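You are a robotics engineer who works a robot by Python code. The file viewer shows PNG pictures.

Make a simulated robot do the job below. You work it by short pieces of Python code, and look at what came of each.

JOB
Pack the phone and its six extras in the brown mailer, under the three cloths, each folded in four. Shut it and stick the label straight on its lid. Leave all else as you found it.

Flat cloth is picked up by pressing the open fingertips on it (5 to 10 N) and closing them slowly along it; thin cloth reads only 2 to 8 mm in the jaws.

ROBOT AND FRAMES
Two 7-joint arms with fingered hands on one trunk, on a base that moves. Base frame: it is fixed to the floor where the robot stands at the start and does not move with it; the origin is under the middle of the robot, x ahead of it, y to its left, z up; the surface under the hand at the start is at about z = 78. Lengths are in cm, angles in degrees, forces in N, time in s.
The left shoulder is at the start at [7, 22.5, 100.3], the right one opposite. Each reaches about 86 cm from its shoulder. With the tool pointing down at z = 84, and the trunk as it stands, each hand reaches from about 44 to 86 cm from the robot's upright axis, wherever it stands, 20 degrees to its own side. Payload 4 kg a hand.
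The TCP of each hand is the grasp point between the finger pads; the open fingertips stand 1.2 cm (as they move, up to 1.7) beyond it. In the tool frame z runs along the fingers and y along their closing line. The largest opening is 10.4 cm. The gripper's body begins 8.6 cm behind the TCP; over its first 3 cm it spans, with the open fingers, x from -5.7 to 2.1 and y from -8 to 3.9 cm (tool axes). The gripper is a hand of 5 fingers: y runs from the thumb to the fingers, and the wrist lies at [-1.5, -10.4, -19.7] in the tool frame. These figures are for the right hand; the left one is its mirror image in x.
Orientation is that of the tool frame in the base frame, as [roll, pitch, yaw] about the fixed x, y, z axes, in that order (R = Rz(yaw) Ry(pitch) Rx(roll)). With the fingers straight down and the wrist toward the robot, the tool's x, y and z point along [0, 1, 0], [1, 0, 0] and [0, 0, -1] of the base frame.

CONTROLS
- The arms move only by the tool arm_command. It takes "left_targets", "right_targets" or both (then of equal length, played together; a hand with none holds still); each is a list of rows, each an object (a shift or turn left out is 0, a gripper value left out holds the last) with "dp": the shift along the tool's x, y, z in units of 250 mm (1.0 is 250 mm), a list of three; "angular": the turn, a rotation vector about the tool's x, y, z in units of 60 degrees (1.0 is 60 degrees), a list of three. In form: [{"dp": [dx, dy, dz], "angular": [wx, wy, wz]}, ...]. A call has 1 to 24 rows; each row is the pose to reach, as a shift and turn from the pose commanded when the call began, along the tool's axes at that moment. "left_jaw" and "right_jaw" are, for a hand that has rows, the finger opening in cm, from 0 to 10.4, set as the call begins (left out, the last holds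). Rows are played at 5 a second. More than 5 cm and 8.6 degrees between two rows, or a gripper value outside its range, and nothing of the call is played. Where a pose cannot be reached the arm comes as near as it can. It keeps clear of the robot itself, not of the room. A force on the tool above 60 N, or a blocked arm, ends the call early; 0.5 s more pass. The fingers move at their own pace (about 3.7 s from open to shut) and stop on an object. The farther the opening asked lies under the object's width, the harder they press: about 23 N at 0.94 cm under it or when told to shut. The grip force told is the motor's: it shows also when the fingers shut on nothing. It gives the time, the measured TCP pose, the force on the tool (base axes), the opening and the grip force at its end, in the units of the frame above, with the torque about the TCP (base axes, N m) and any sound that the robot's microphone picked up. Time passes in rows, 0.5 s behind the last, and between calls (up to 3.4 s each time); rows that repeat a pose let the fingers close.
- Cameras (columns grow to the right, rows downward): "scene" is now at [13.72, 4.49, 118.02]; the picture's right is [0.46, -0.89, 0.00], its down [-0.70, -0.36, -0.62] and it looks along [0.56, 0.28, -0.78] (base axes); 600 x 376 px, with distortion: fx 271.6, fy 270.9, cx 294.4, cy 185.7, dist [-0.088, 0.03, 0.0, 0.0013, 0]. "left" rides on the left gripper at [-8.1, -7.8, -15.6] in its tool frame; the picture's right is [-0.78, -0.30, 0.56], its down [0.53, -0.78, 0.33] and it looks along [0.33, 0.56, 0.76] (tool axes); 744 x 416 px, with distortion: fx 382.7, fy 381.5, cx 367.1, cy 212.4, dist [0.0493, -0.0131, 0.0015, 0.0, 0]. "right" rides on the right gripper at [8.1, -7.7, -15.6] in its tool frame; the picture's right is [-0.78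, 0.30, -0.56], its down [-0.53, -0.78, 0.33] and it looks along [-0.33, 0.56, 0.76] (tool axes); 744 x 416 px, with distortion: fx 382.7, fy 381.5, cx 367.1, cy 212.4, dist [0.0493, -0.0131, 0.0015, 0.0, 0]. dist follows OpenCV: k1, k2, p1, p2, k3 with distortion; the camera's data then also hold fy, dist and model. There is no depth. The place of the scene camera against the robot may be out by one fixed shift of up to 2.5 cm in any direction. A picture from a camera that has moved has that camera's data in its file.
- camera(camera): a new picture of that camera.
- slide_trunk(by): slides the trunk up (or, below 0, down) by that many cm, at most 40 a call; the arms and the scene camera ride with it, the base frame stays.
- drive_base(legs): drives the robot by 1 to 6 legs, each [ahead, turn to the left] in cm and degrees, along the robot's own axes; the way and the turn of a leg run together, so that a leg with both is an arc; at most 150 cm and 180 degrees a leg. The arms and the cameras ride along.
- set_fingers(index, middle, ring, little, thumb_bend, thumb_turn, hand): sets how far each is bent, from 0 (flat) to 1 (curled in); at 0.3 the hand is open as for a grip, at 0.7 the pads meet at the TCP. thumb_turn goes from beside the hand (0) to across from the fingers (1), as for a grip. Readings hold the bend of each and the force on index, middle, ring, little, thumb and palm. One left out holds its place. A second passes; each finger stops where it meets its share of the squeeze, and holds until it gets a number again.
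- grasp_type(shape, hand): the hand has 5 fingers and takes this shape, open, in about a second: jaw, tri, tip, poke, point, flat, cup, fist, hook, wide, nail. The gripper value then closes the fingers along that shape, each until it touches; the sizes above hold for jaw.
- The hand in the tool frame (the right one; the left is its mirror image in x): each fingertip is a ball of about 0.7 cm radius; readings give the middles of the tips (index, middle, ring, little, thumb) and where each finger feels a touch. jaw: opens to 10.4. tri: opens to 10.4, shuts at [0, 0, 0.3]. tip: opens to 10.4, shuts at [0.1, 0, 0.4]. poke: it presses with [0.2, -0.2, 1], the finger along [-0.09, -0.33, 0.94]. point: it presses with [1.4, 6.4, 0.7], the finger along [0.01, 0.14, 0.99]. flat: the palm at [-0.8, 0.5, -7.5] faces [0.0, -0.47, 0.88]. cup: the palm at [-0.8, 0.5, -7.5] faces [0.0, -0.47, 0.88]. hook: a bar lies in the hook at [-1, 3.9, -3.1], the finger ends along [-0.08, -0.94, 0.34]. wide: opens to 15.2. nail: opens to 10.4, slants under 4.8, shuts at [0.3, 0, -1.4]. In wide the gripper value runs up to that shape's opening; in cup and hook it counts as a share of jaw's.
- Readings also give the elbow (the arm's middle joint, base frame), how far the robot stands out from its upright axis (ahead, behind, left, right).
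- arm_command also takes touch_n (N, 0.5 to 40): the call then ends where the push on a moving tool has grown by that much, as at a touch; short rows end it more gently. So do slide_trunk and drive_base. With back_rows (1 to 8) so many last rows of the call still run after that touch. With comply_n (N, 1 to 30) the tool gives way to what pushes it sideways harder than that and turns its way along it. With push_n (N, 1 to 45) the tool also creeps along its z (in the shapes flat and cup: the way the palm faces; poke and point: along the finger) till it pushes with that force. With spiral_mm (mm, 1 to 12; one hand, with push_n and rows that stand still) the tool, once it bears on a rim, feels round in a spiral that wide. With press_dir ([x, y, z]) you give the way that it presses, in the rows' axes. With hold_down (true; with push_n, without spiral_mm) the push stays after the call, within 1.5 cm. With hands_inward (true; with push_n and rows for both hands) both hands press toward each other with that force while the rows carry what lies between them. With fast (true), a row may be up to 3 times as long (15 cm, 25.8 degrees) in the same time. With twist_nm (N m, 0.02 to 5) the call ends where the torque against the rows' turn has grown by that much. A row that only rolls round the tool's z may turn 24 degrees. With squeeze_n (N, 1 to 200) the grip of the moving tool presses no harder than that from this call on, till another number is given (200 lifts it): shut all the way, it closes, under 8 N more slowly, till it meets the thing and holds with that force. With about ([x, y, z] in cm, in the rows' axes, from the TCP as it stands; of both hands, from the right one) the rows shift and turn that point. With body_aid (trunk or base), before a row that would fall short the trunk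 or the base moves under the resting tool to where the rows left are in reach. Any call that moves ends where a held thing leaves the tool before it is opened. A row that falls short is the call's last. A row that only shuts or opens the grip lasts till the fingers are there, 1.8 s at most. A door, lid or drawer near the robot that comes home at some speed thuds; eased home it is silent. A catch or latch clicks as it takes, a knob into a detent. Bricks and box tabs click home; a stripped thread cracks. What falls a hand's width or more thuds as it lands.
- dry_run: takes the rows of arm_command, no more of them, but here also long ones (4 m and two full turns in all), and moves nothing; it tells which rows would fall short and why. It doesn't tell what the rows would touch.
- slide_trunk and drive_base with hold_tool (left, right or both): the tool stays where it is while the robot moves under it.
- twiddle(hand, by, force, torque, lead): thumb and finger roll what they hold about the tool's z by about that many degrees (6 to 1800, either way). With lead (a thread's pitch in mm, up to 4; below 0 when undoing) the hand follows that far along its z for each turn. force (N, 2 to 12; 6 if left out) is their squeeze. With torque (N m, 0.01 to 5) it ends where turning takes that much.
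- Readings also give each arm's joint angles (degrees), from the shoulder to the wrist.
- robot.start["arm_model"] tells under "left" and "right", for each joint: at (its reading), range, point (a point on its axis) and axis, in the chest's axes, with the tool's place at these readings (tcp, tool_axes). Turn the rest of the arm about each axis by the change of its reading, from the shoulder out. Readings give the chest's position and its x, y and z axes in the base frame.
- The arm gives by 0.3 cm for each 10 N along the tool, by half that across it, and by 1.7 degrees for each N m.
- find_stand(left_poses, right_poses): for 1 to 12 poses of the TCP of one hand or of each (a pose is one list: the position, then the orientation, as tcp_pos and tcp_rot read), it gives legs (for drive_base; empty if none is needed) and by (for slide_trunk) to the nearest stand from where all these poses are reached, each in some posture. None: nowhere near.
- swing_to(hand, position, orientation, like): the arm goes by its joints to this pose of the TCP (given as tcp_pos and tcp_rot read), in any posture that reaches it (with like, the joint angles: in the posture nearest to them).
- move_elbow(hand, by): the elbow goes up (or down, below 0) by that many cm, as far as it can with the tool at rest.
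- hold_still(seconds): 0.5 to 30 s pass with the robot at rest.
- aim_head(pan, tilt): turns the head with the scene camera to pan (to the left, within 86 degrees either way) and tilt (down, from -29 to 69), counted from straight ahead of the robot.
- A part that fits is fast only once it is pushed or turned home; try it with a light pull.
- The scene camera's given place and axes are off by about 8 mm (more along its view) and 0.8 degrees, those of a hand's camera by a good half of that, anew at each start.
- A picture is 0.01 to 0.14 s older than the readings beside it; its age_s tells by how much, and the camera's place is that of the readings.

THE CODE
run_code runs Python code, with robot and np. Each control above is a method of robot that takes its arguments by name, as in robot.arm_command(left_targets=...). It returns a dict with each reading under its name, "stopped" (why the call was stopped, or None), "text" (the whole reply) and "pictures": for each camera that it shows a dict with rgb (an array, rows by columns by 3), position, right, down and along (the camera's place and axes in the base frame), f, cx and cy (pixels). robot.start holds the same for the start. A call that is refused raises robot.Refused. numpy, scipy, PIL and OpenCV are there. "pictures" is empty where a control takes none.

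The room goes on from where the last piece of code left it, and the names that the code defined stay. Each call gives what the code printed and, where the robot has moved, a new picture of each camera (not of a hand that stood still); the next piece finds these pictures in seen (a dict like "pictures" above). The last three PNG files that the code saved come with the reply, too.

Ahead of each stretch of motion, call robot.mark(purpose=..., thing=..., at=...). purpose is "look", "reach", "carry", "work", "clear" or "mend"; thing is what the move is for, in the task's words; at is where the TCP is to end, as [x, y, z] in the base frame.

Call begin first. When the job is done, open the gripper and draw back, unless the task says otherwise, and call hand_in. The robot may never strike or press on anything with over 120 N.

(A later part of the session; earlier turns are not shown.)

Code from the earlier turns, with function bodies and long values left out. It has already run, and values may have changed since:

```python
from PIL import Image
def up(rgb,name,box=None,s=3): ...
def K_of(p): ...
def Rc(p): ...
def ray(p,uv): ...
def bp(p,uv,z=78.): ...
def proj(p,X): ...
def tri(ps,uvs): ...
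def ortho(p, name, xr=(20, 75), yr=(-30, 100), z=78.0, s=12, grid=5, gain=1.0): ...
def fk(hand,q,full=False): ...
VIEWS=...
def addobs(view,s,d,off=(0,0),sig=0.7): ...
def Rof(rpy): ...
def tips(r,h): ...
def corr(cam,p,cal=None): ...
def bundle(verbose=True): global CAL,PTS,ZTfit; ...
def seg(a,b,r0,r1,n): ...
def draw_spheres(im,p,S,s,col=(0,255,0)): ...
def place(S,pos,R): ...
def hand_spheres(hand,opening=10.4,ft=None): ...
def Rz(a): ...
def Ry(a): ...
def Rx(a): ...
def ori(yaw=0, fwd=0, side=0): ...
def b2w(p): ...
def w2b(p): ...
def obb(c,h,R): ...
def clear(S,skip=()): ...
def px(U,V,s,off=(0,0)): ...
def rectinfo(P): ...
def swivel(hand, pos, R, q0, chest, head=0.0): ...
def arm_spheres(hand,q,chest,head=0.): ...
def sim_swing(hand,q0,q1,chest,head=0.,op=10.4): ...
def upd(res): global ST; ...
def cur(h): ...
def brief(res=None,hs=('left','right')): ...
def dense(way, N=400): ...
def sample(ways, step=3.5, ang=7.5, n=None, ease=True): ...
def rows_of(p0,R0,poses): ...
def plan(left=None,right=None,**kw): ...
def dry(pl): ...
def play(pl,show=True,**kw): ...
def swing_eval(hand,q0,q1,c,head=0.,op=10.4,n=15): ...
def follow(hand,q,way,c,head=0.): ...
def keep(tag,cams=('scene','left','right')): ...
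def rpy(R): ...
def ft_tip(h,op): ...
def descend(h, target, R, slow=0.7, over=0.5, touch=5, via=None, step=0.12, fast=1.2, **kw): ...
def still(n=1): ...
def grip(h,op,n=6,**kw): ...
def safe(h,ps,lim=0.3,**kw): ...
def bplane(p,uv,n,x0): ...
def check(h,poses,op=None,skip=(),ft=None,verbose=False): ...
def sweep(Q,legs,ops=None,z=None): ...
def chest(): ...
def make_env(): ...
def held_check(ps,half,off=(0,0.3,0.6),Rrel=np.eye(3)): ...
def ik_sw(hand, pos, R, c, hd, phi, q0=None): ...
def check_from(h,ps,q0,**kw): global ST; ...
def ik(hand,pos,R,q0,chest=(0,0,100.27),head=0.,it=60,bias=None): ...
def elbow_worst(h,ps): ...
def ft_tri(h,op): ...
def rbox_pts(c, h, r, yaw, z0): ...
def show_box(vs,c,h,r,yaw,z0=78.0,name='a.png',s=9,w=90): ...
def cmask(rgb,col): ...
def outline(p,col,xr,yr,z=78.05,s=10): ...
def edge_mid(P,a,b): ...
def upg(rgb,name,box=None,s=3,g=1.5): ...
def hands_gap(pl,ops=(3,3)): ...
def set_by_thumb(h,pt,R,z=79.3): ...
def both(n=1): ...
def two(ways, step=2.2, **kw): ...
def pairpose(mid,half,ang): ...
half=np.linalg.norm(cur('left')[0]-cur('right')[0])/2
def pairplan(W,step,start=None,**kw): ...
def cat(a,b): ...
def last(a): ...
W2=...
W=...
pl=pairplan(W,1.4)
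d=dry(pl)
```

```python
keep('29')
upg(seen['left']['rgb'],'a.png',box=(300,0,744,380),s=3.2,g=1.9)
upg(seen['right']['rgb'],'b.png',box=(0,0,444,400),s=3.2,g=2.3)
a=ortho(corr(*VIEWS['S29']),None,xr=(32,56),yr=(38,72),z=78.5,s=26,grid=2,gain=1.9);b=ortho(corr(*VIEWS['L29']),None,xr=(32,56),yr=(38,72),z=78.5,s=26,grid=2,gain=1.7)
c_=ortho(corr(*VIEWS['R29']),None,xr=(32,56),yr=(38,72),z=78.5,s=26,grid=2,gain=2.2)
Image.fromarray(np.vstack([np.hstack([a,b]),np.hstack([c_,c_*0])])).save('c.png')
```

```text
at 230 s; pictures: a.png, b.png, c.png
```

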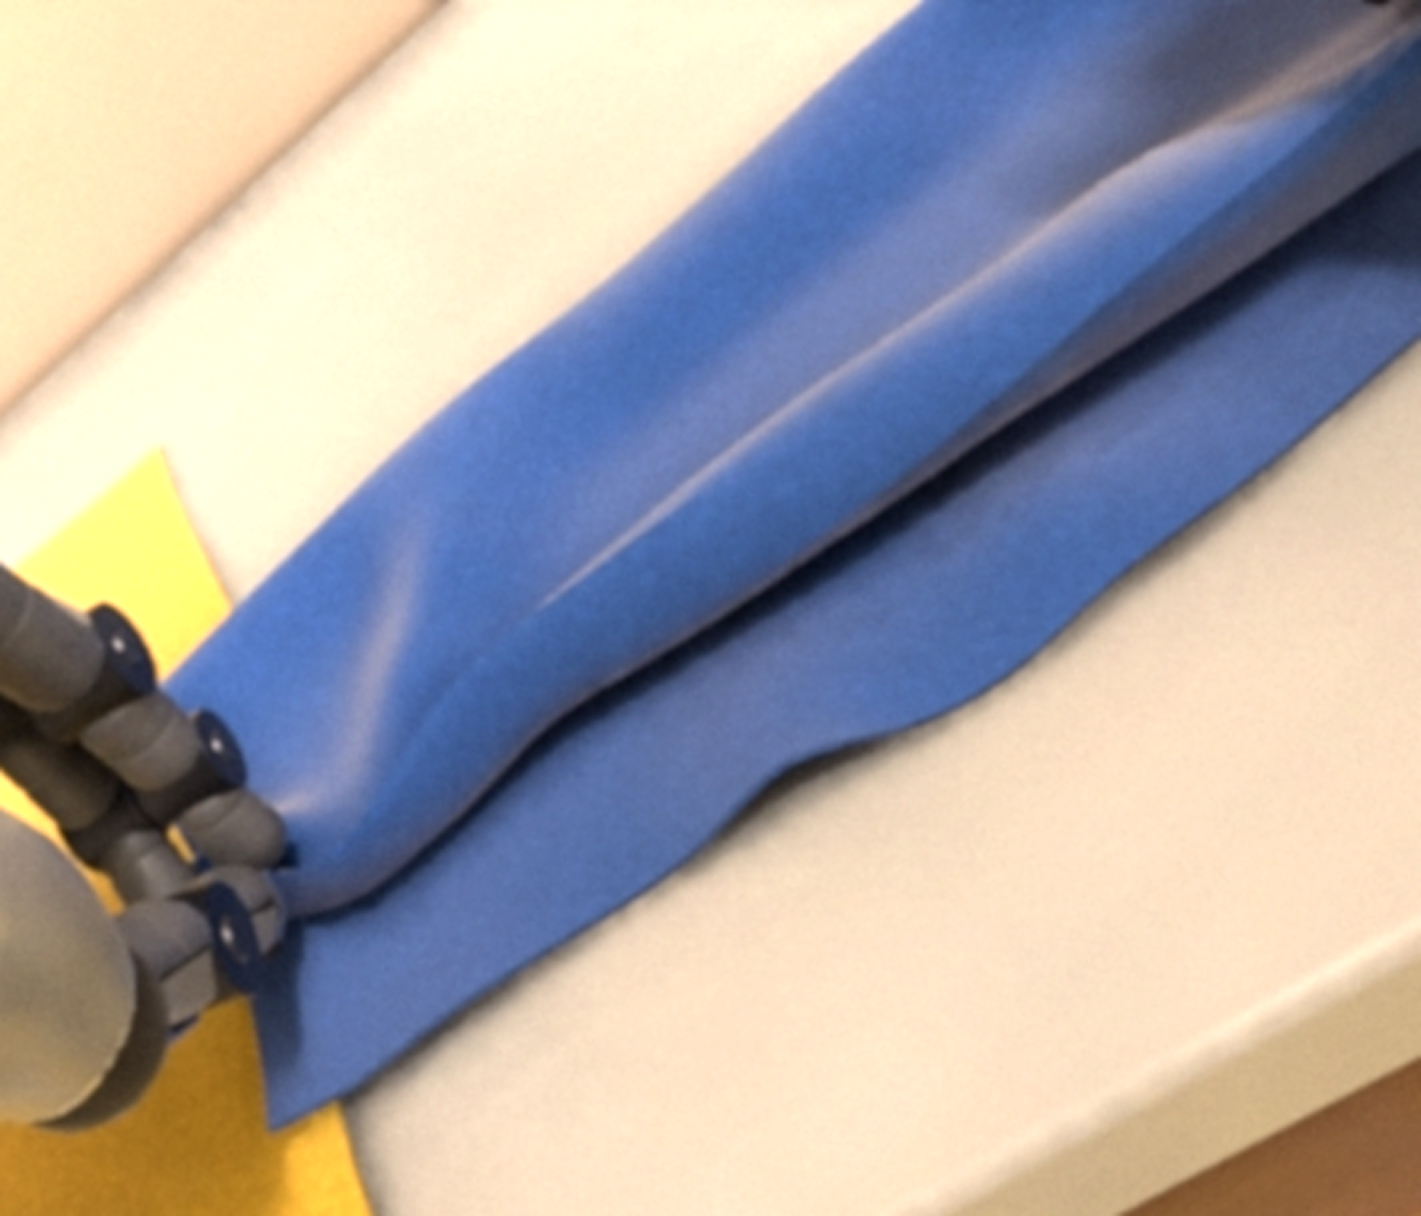

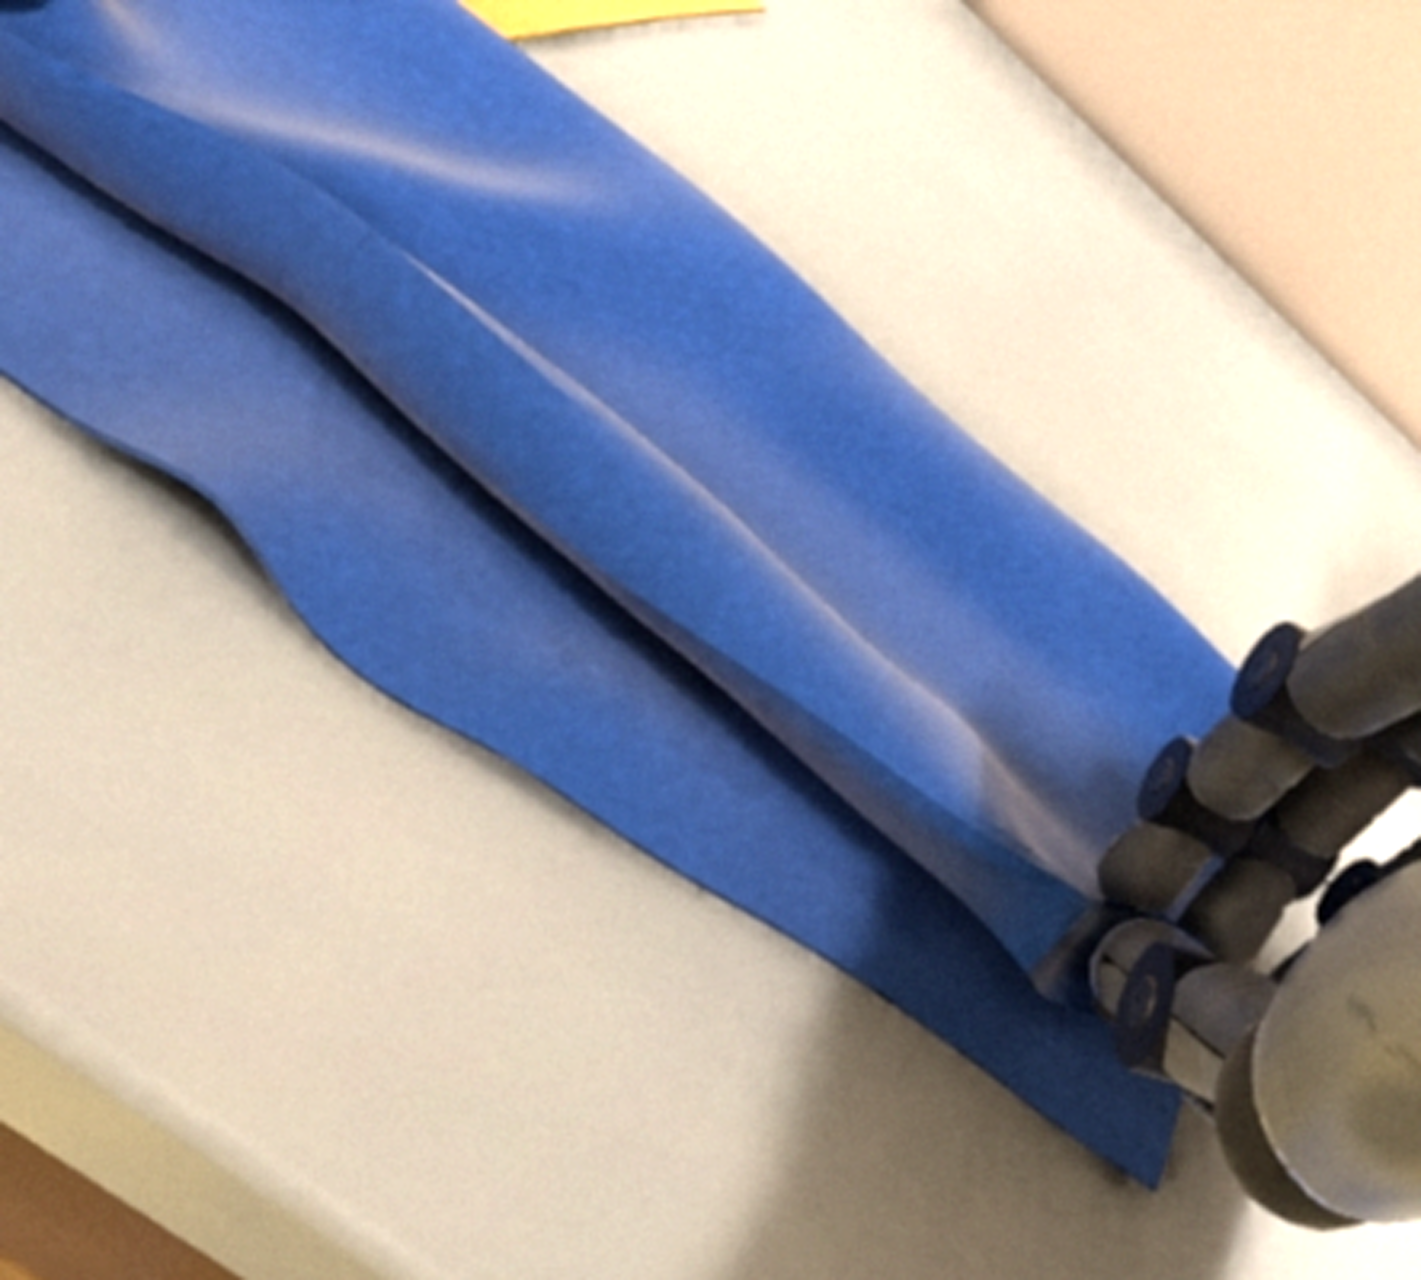

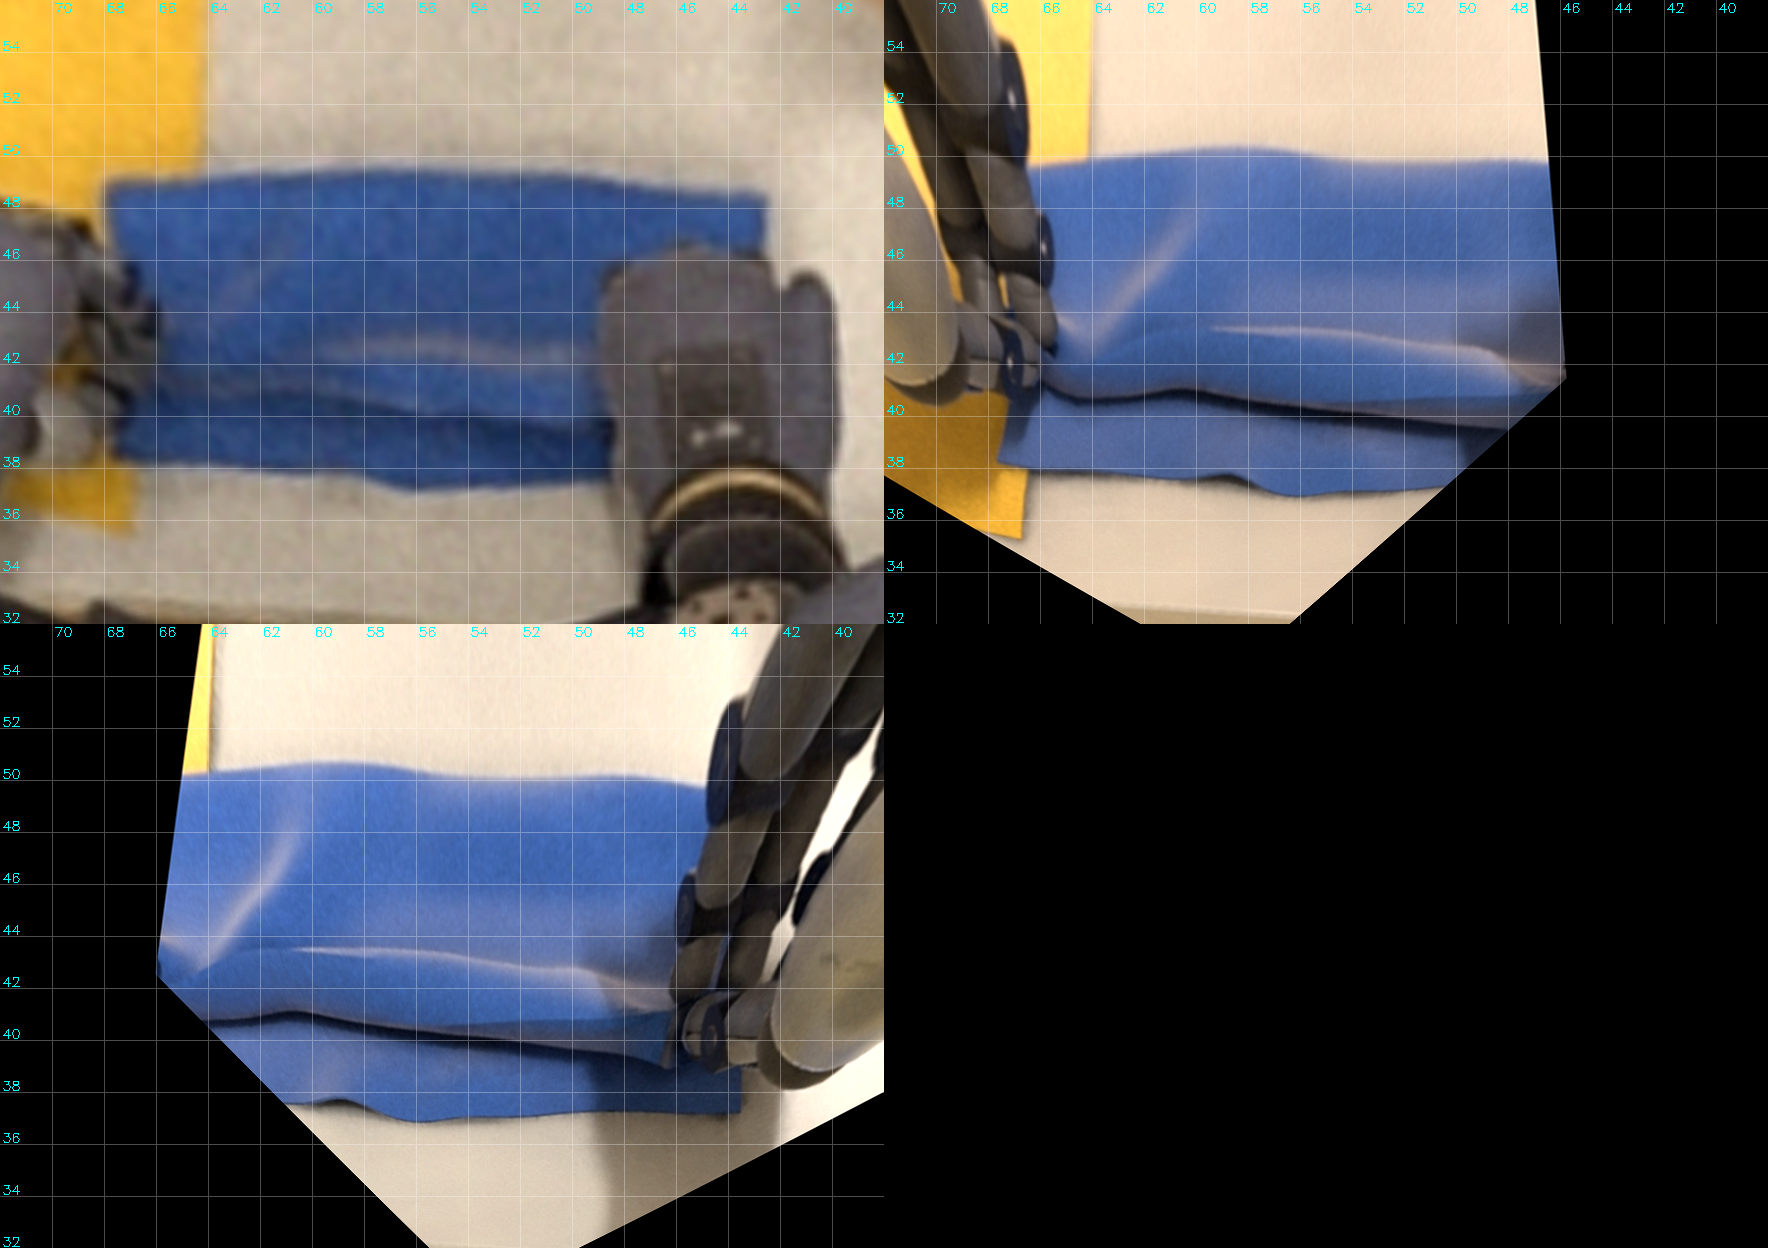

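```python
W=[([39.6,55.9,82.3],-3.5,ori(-12,3),ori(8,3)),([38.3,55.9,84],-3.5,ori(-12,-14),ori(8,-14))]
pl=pairplan(W,1.5)
safe('left',pl['left'],op=.5);safe('right',pl['right'],op=.5);hands_gap(pl,(.5,.5));d=dry(pl);assert 'every row is in reach' in d['text']
play(pl)
```

```text
left 6 rows; hand (17.88, 'handle', 0, 0) arm (2.71, 'wallL', 5, 2) ikerr 0.02 q [ 34.  72. -68. 119.  42. -54.  48.] elbow [ 15.  91. 117.]
right 6 rows; hand (3.71, 'wingL5', 15, 5) arm (8.81, 'wingL5', 16, 5) ikerr 0 q [ 53.   6. -90.  97.  31. -86.  81.] elbow [ 30.  12. 107.]
hands gap (1.78, 5, 56, 56)
dry: every row is in reach
left fingertips at the last pose, as now bent (base frame): [[39.7, 65.6, 83.4], [39.7, 67.3, 83.6], [39.8, 68.9, 83.9], [40.6, 70.4, 85.0], [38.7, 66.3, 84.0]]
right fingertips at the last pose, as now bent (base frame): [[38.5, 46.1, 83.5], [38.6, 44.4, 83.5], [38.5, 42.8, 83.9], [39.3, 41.3, 85.0], [37.1, 45.4, 84.0]]
t 231.8 stopped: None | base [-2.69, 38.01, -2.6] chest [-2.34, 38.12, 126.43]
  left [38.96, 66.36, 83.96] [-165.9, 0.1, 78.0] F [1.6, -1.1, -1.8] open 0.29 grip 15.7 jaw ff [0.1, 0.0, 0.1, 0.0, 0.1, 0.0] q [33.1, 71.6, -66.8, 118.6, 41.9, -54.2, 47.7] el [14.6, 90.5, 116.7]
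  right [37.69, 45.46, 84.07] [-166.1, -0.2, 98.4] F [-0.8, 1.4, 0.9] open 0.67 grip 15.7 jaw ff [0.0, 0.0, 0.0, 0.0, 0.0, 0.0] q [53.9, 6.6, -90.8, 97.4, 31.1, -85.8, 80.9] el [30.1, 12.2, 107.0]
  >> ["left joints allow a turn about the tool's z of: [200.0, -130.0]", "right joints allow a turn about the tool's z of: [70.0, -160.0]"]
at 232 s; pictures: scene, right, left
```

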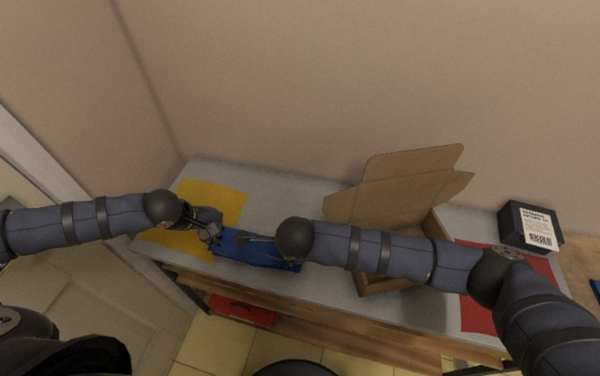

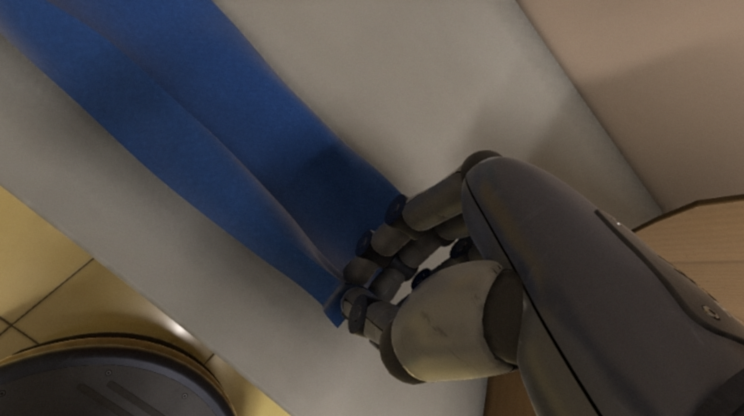

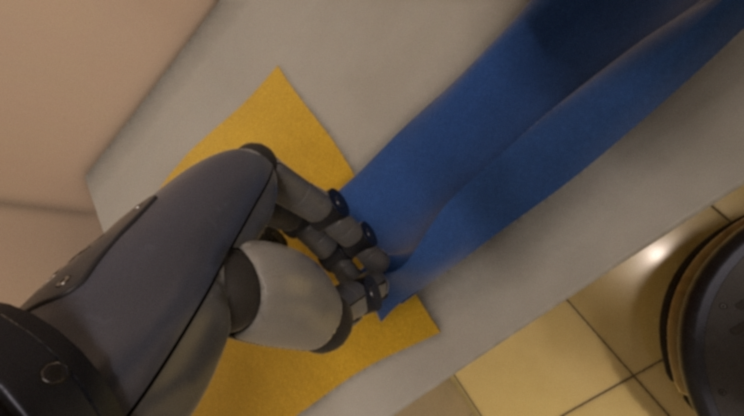

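```python
import inspect
brief()
pics={}
for c in ('scene','left','right'):
    r=robot.camera(camera=c); pics[c]=r['pictures'][c]
up(pics['scene']['rgb'],'s.png',None,2)
up(pics['left']['rgb'],'l.png',None,1.5)
up(pics['right']['rgb'],'r.png',None,1.5)
```

```text
t 231.8 stopped: None | base [-2.69, 38.01, -2.6] chest [-2.34, 38.12, 126.43]
  left [38.96, 66.36, 83.96] [-165.9, 0.1, 78.0] F [1.6, -1.1, -1.8] open 0.29 grip 15.7 jaw ff [0.1, 0.0, 0.1, 0.0, 0.1, 0.0] q [33.1, 71.6, -66.8, 118.6, 41.9, -54.2, 47.7] el [14.6, 90.5, 116.7]
  right [37.69, 45.46, 84.07] [-166.1, -0.2, 98.4] F [-0.8, 1.4, 0.9] open 0.67 grip 15.7 jaw ff [0.0, 0.0, 0.0, 0.0, 0.0, 0.0] q [53.9, 6.6, -90.8, 97.4, 31.1, -85.8, 80.9] el [30.1, 12.2, 107.0]
  >> ["left joints allow a turn about the tool's z of: [200.0, -130.0]", "right joints allow a turn about the tool's z of: [70.0, -160.0]"]
at 232 s; pictures: s.png, l.png, r.png
```

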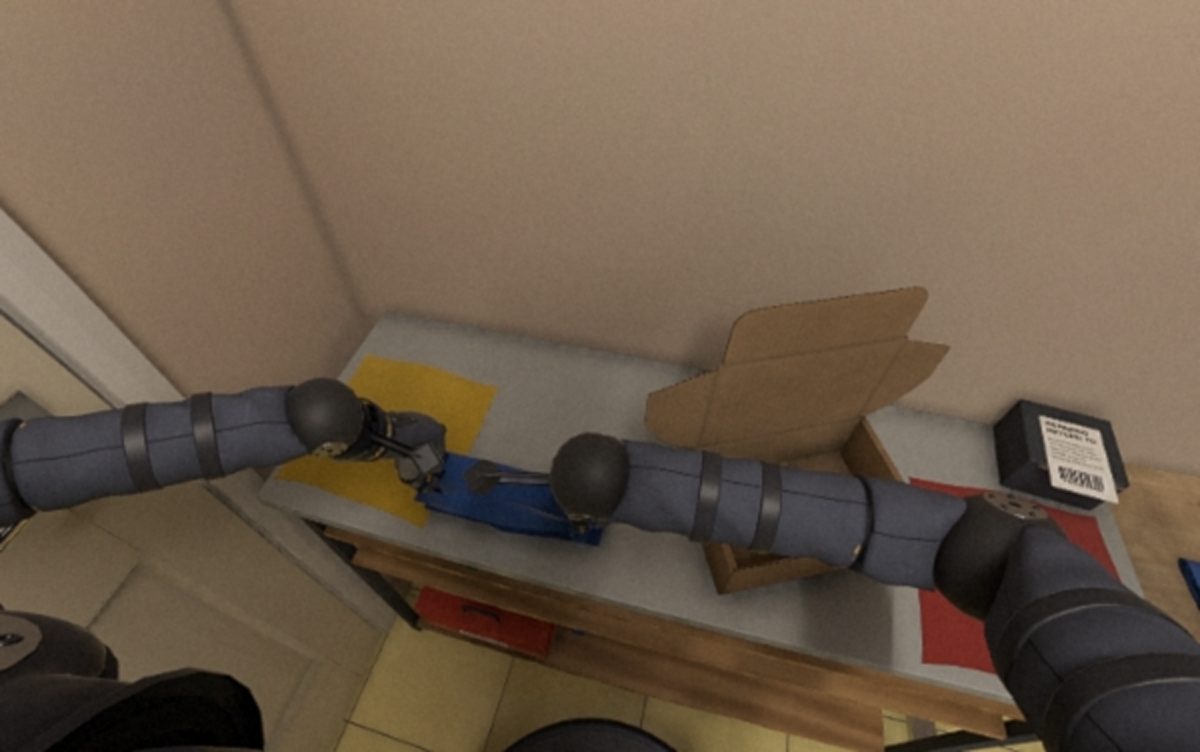

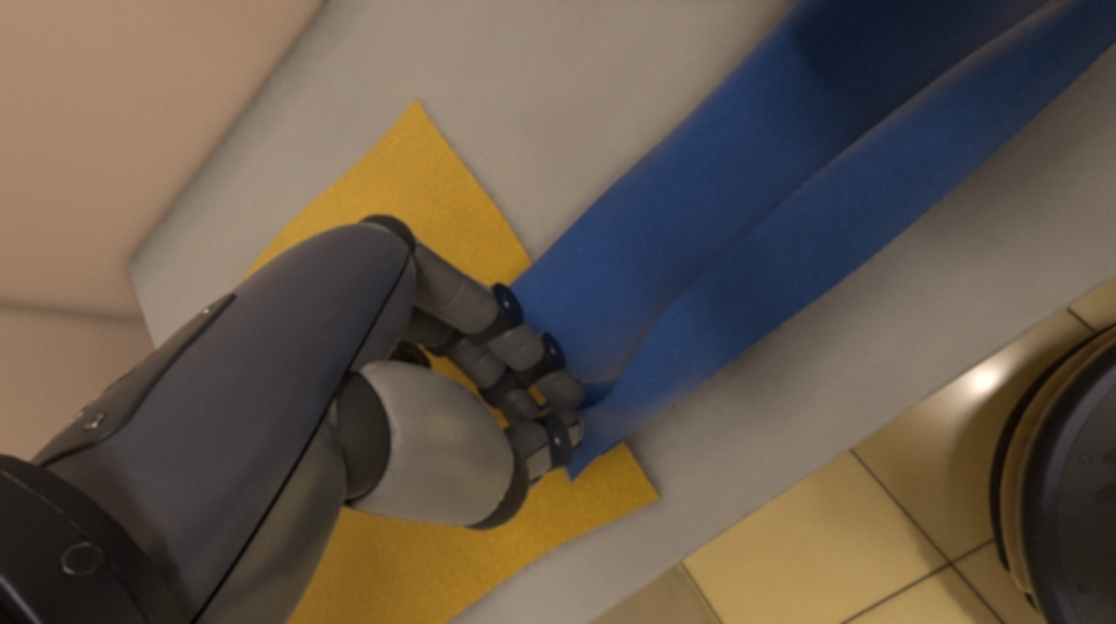

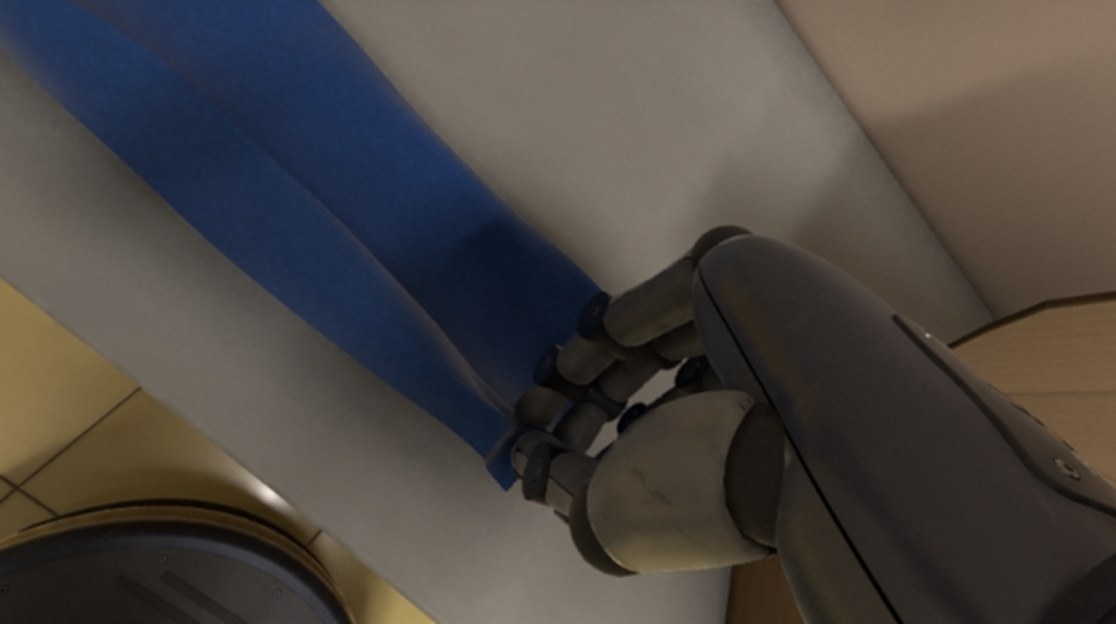

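```python
RL,RR=ori(-12,-14),ori(8,-14)
pl=pairplan([([38.8,55.9,81.8],-3.5,RL,RR),([40.0,55.9,80.2],-3.0,ori(-12,-12),ori(8,-12))],step=0.7)
print(len(pl['left']))
robot.mark(purpose='work',thing='blue cloth',at=list(pl['right'][-1][0]))
play(pl)
pics={}
for c in ('scene','left','right'):
    r=robot.camera(camera=c); pics[c]=r['pictures'][c]
up(pics['scene']['rgb'],'s.png',(150,180,350,300),5)
up(pics['left']['rgb'],'l.png',None,1.5)
up(pics['right']['rgb'],'r.png',None,1.5)
```

```text
8
t 233.7 stopped: None | base [-2.69, 38.01, -2.6] chest [-2.34, 38.13, 126.43]
  left [40.6, 66.33, 80.2] [-168.0, -0.2, 78.0] F [-1.5, 0.7, 1.0] open 0.29 grip 16.3 jaw ff [0.1, 0.0, 0.0, 0.0, 0.0, 0.0] q [30.6, 67.2, -67.5, 111.8, 36.6, -49.6, 48.2] el [15.3, 89.5, 114.3]
  right [39.47, 45.4, 80.17] [-167.8, 0.2, 97.9] F [-0.5, 0.7, 3.4] open 0.67 grip 15.9 jaw ff [0.0, 0.0, 0.1, 0.0, 0.0, 0.0] q [51.4, 5.8, -92.5, 90.4, 26.8, -79.8, 79.9] el [29.2, 12.7, 105.8]
  >> ["left joints allow a turn about the tool's z of: [200.0, -130.0]", "right joints allow a turn about the tool's z of: [60.0, -140.0]"]
at 234 s; pictures: scene, right, left, s.png, l.png, r.png
```

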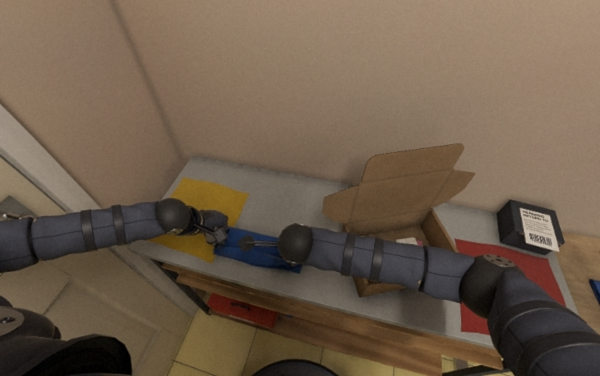

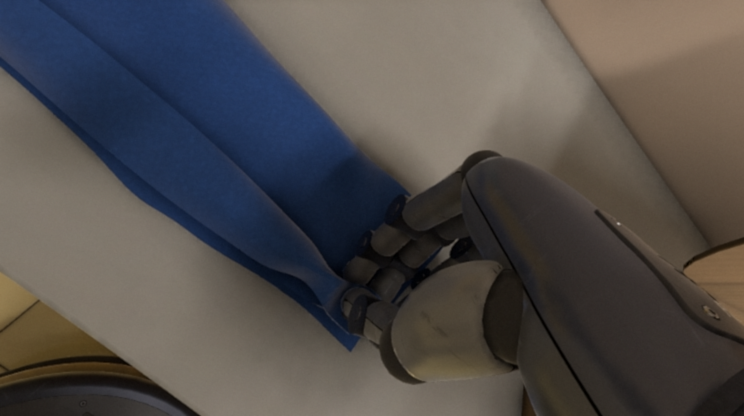

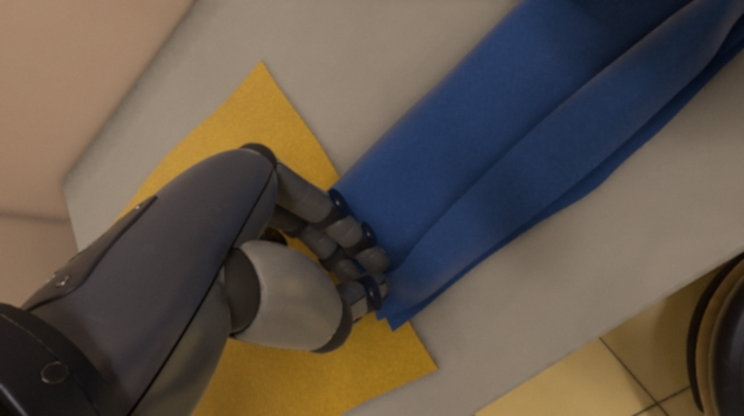

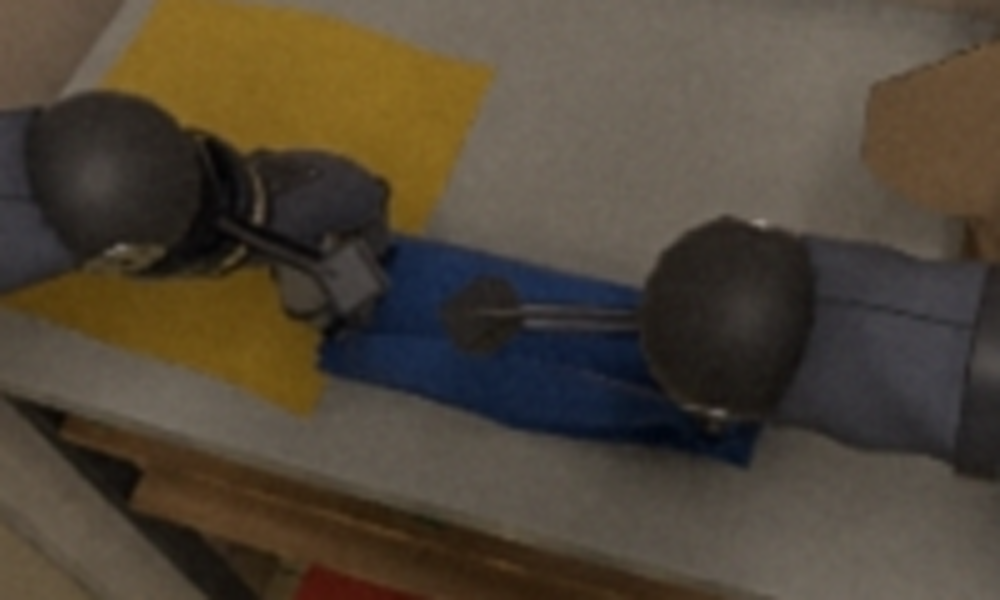

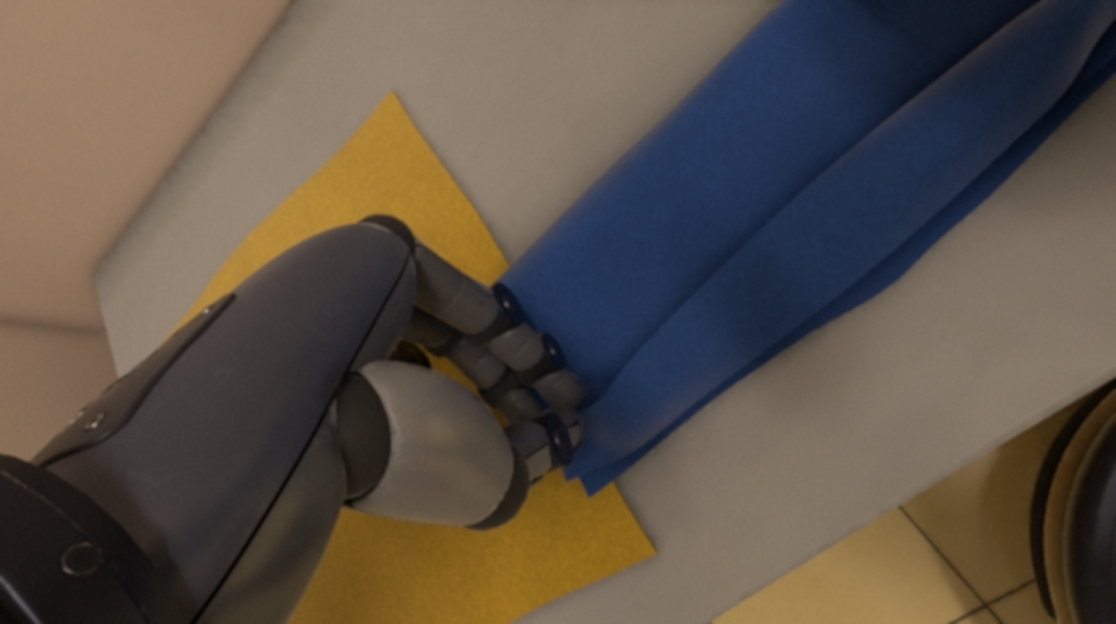

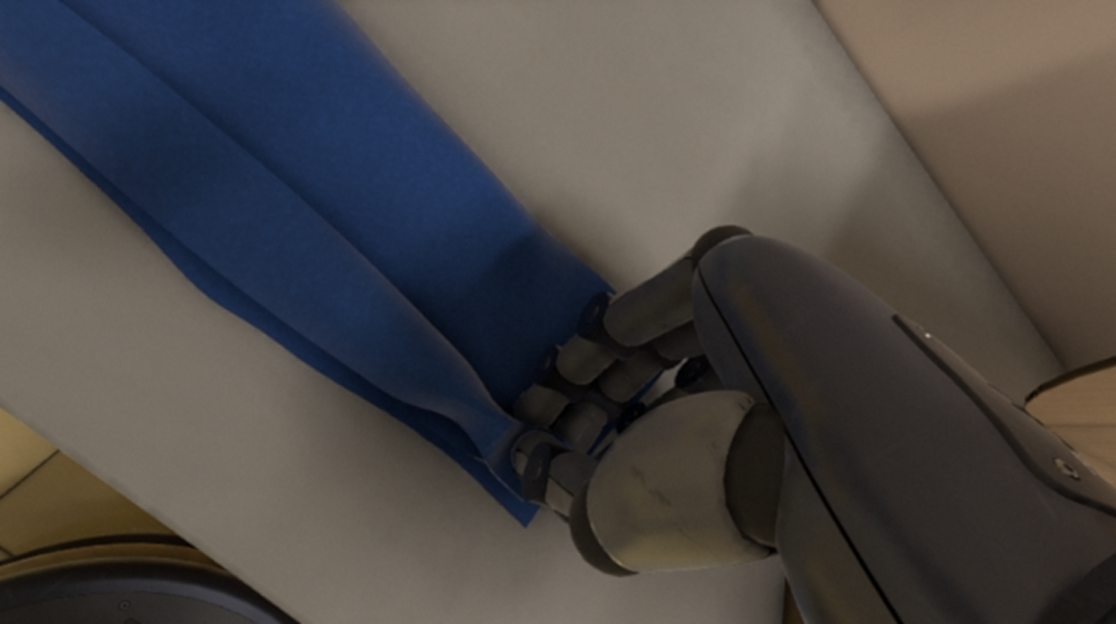

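```python
pL,RL=cur('left');pR,RR=cur('right')
pl={'left':[(pL,RL)]*4,'right':[(pR,RR)]*4}
up_=plan(left=[(pL+[0,0,3.5],RL),(pL+[0,1.5,7],ori(-20,-6))],right=[(pR+[0,0,3.5],RR),(pR+[0,0,7],ori(16,-6))],step=1.3)
pl=cat(pl,up_)
safe('left',pl['left'][5:],op=3.4);safe('right',pl['right'][5:],op=3.4);hands_gap(pl,(3.4,3.4))
robot.mark(purpose='clear',thing='blue cloth',at=list(pl['right'][-1][0]))
play(pl,left_jaw=3.4,right_jaw=3.4)
def snap(tag,cams=('scene','left','right')):
    out={}
    for c in cams:
        r=robot.camera(camera=c); VIEWS[c[0].upper()+tag]=(c,dict(r['pictures'][c])); out[c]=corr(c,r['pictures'][c])
    return out
P=snap('30')
a=[ortho(P[c],None,(30,56),(38,74),78.3,16,5,1.5) for c in ('scene','left','right')]
Image.fromarray(np.concatenate(a,1)).save('o.png')
```

```text
left 6 rows; hand (16.98, 'handle', 0, 5) arm (1.91, 'wallL', 5, 5) ikerr 0.02 q [ 33.  79. -65. 121.  44. -43.  39.] elbow [ 13.  92. 120.]
right 6 rows; hand (2.21, 'wingL5', 40, 3) arm (7.51, 'wingL5', 16, 0) ikerr 0.02 q [ 57.   9. -92. 103.  27. -83.  77.] elbow [ 31.  11. 108.]
hands gap (1.84, 0, 56, 56)
t 237.2 stopped: None | base [-2.69, 38.01, -2.6] chest [-2.32, 38.13, 126.43]
  left [40.57, 67.89, 87.2] [-173.9, 0.0, 70.2] F [0.1, -1.8, -0.8] open 3.29 grip 0.0 jaw ff [0.1, 0.0, 0.0, 0.1, 0.0, 0.1] q [32.6, 78.6, -64.7, 120.7, 43.7, -42.7, 39.4] el [12.5, 91.9, 119.9]
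  right [39.39, 45.39, 87.12] [-174.2, 0.3, 105.8] F [0.9, 0.2, 0.3] open 3.36 grip 0.0 jaw ff [0.1, 0.1, 0.0, 0.1, 0.0, 0.0] q [57.0, 9.1, -91.8, 103.3, 26.3, -83.6, 77.2] el [30.9, 10.7, 108.5]
  >> ["left joints allow a turn about the tool's z of: [200.0, -130.0]", "right joints allow a turn about the tool's z of: [90.0, -170.0]"]
at 237 s; pictures: scene, right, left, o.png
```

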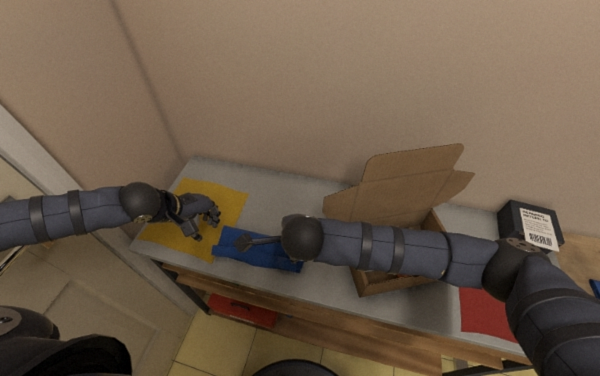

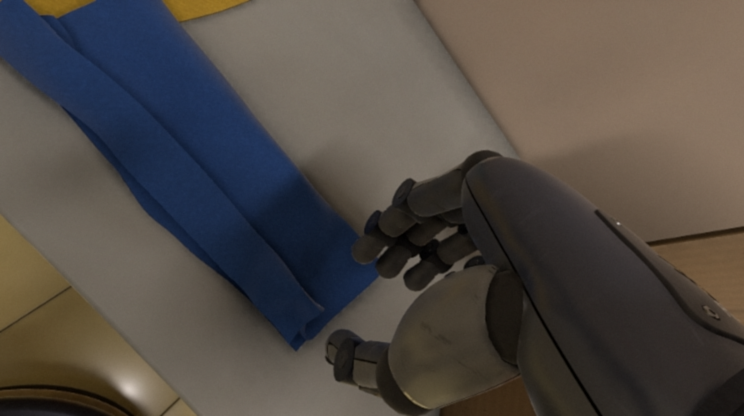

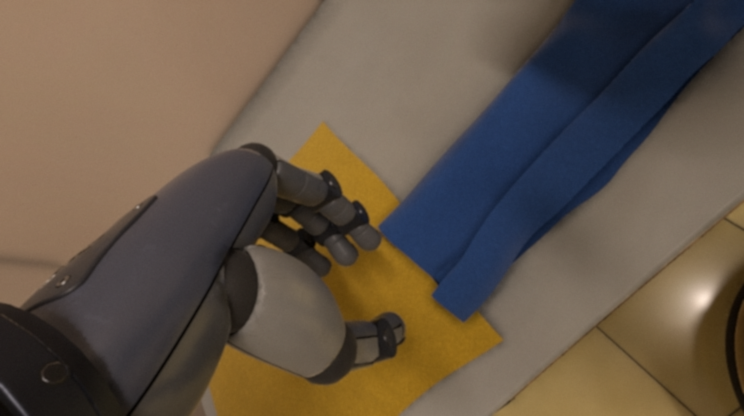

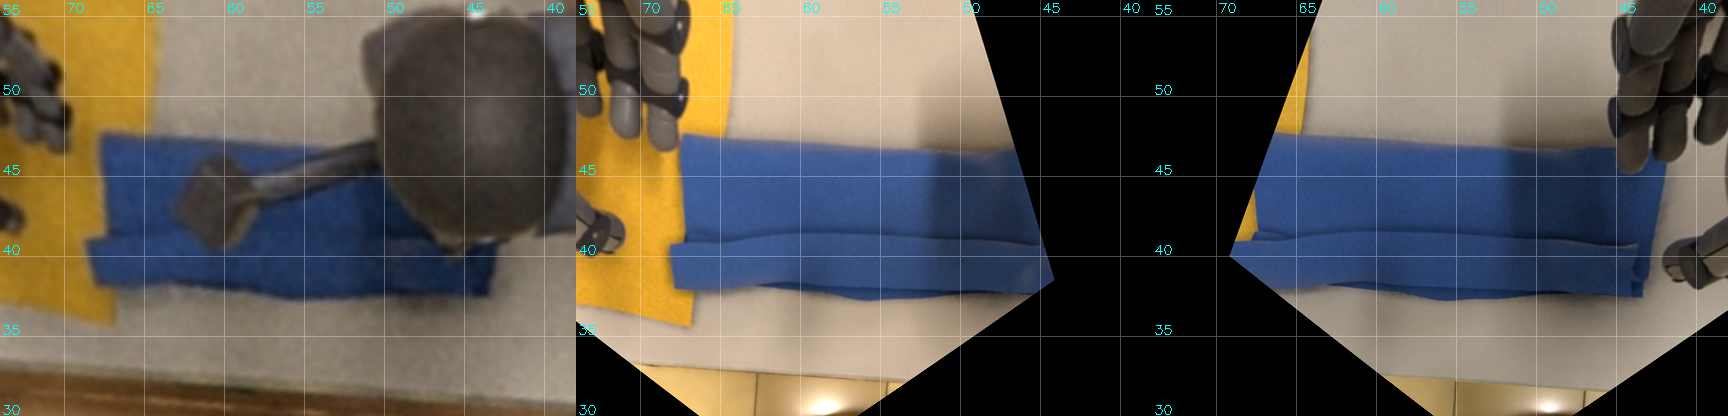

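```python
upg(P['left']['rgb'],'l.png',(370,170,620,340),5,1.9)
upg(P['right']['rgb'],'r.png',(180,190,400,360),6,2.3)
```

```text
at 237 s; pictures: l.png, r.png
```

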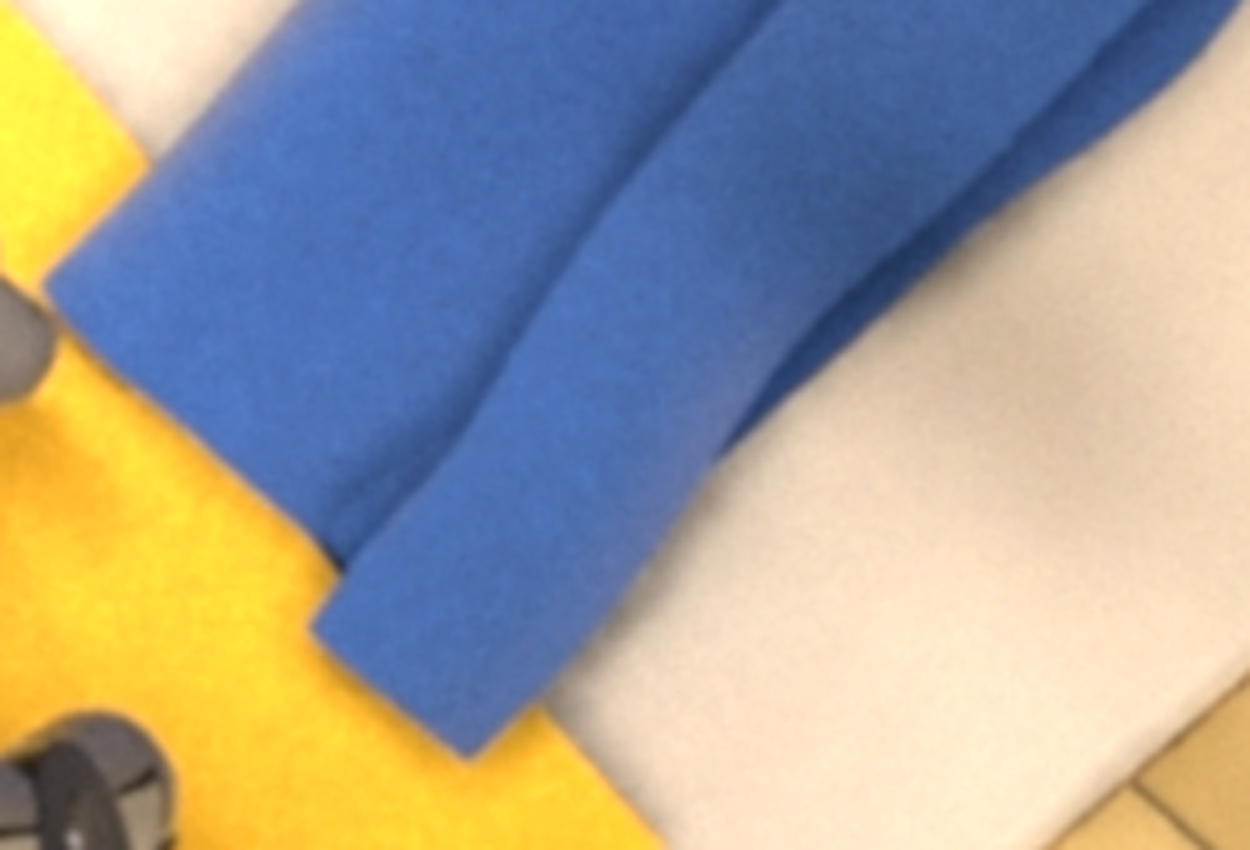

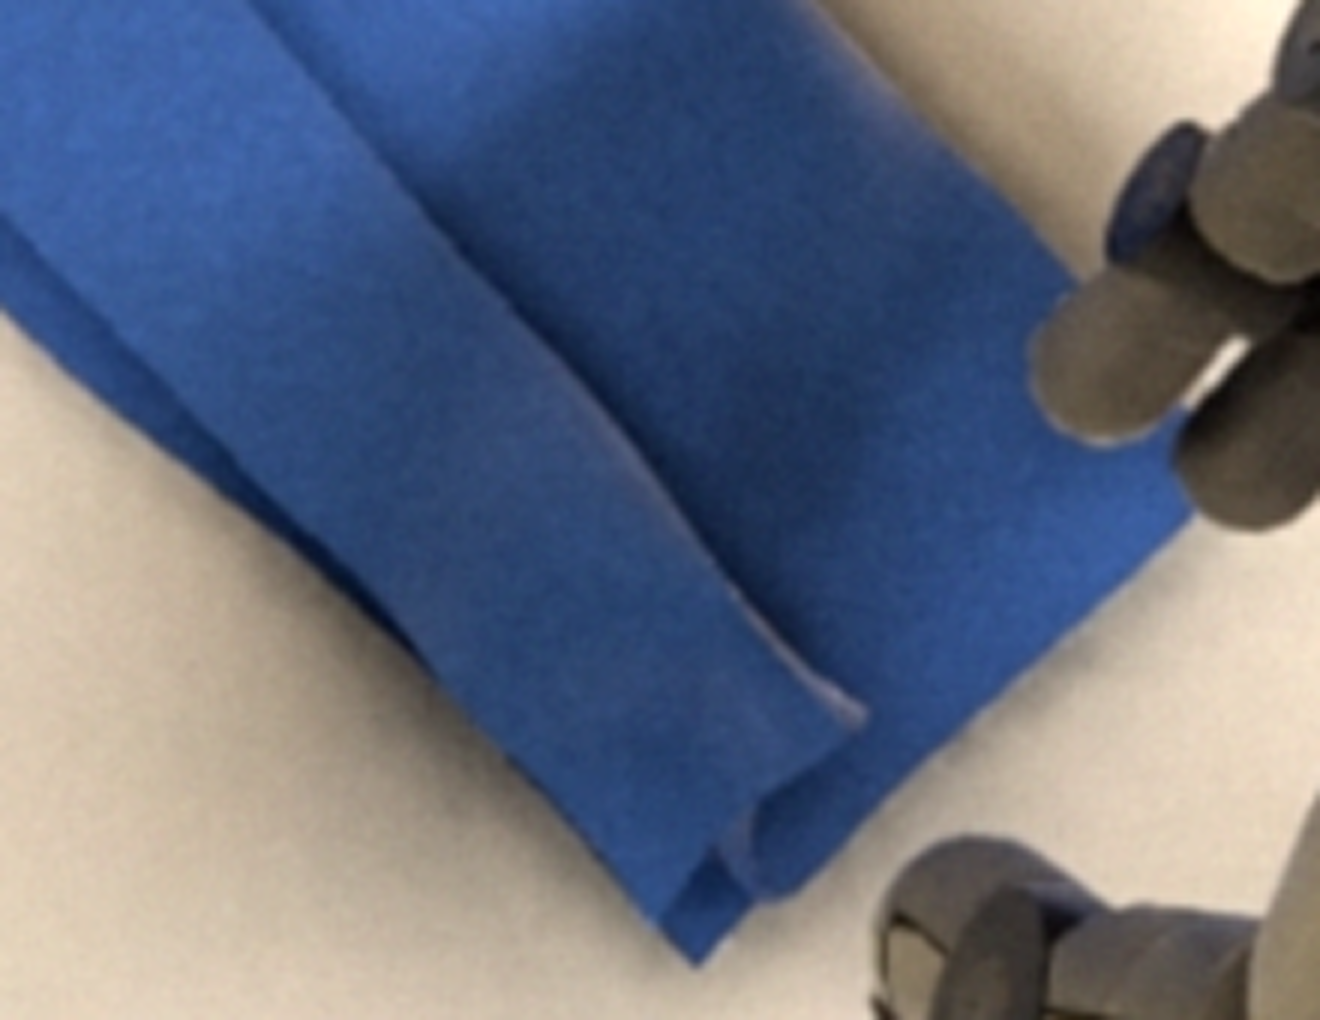

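```python
print(robot.start['arm_model']['right'])
for h,yaw in (('right',87),('left',-93)):
    ps=sample({h:[cur(h),(np.array([41,55.5,85]),ori(-3)),(np.array([41,55.5,79.3]),ori(-3)),(np.array([43.5,55.5,85]),ori(yaw/2)),(np.array([43.5,55.5,83]),ori(yaw)),(np.array([43.5,55.5,79.3]),ori(yaw))]})[h]
    check(h,ps,op=4.5);elbow_worst(h,ps)
```

```text
{'at': [106.2, 17.62, -74.11, 96.79, -108.9, 101.05, -105.46], 'range': [[-66.0, 170.0], [-23.0, 147.0], [-147.0, 147.0], [2.0, 144.0], [-164.0, 164.0], [-115.0, 115.0], [-172.0, 172.0]], 'point': [[6.99, -15.52, 0.0], [6.99, -22.52, 0.0], [16.05, -25.52, 2.64], [37.59, -30.68, 9.47], [40.39, -21.68, 13.16], [42.36, -1.74, 19.7], [45.67, -1.74, 15.31]], 'axis': [[0.0, -1.0, -0.0002], [0.2791, 0.0002, -0.9603], [0.9152, -0.3028, 0.2659], [-0.348, -0.2611, 0.9004], [0.0936, 0.946, 0.3104], [-0.7698, 0.2665, -0.58], [0.6018, -0.0001, -0.7987]], 'slides': [False, False, False, False, False, False, False], 'tcp': [52.8, -0.24, -0.02], 'tool_axes': [[0.0, 1.0, -0.0001], [1.0, 0.0, -0.0001], [-0.0001, -0.0001, -1.0]]}
right 20 rows; hand (1.83, 'wingL5', 0, 19) arm (0.79, 'wingL5', 11, 19) ikerr 0.02 q [  63.   -6. -103.   60.   90.  -34.  -30.] elbow [ 33.  19. 111.]
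worst elbow (26.99, 'wall', 9, 0, np.float64(44.1))
left 20 rows; hand (11.06, 'wingL5', 43, 17) arm (2.25, 'wallL', 5, 0) ikerr 0.01 q [ 53.  52. -87.  89. 106. -45. -72.] elbow [ 25.  84. 113.]
worst elbow (2.01, 'wallL', 9, 0, np.float64(34.3))
at 237 s; pictures: none, as the robot has not moved
```

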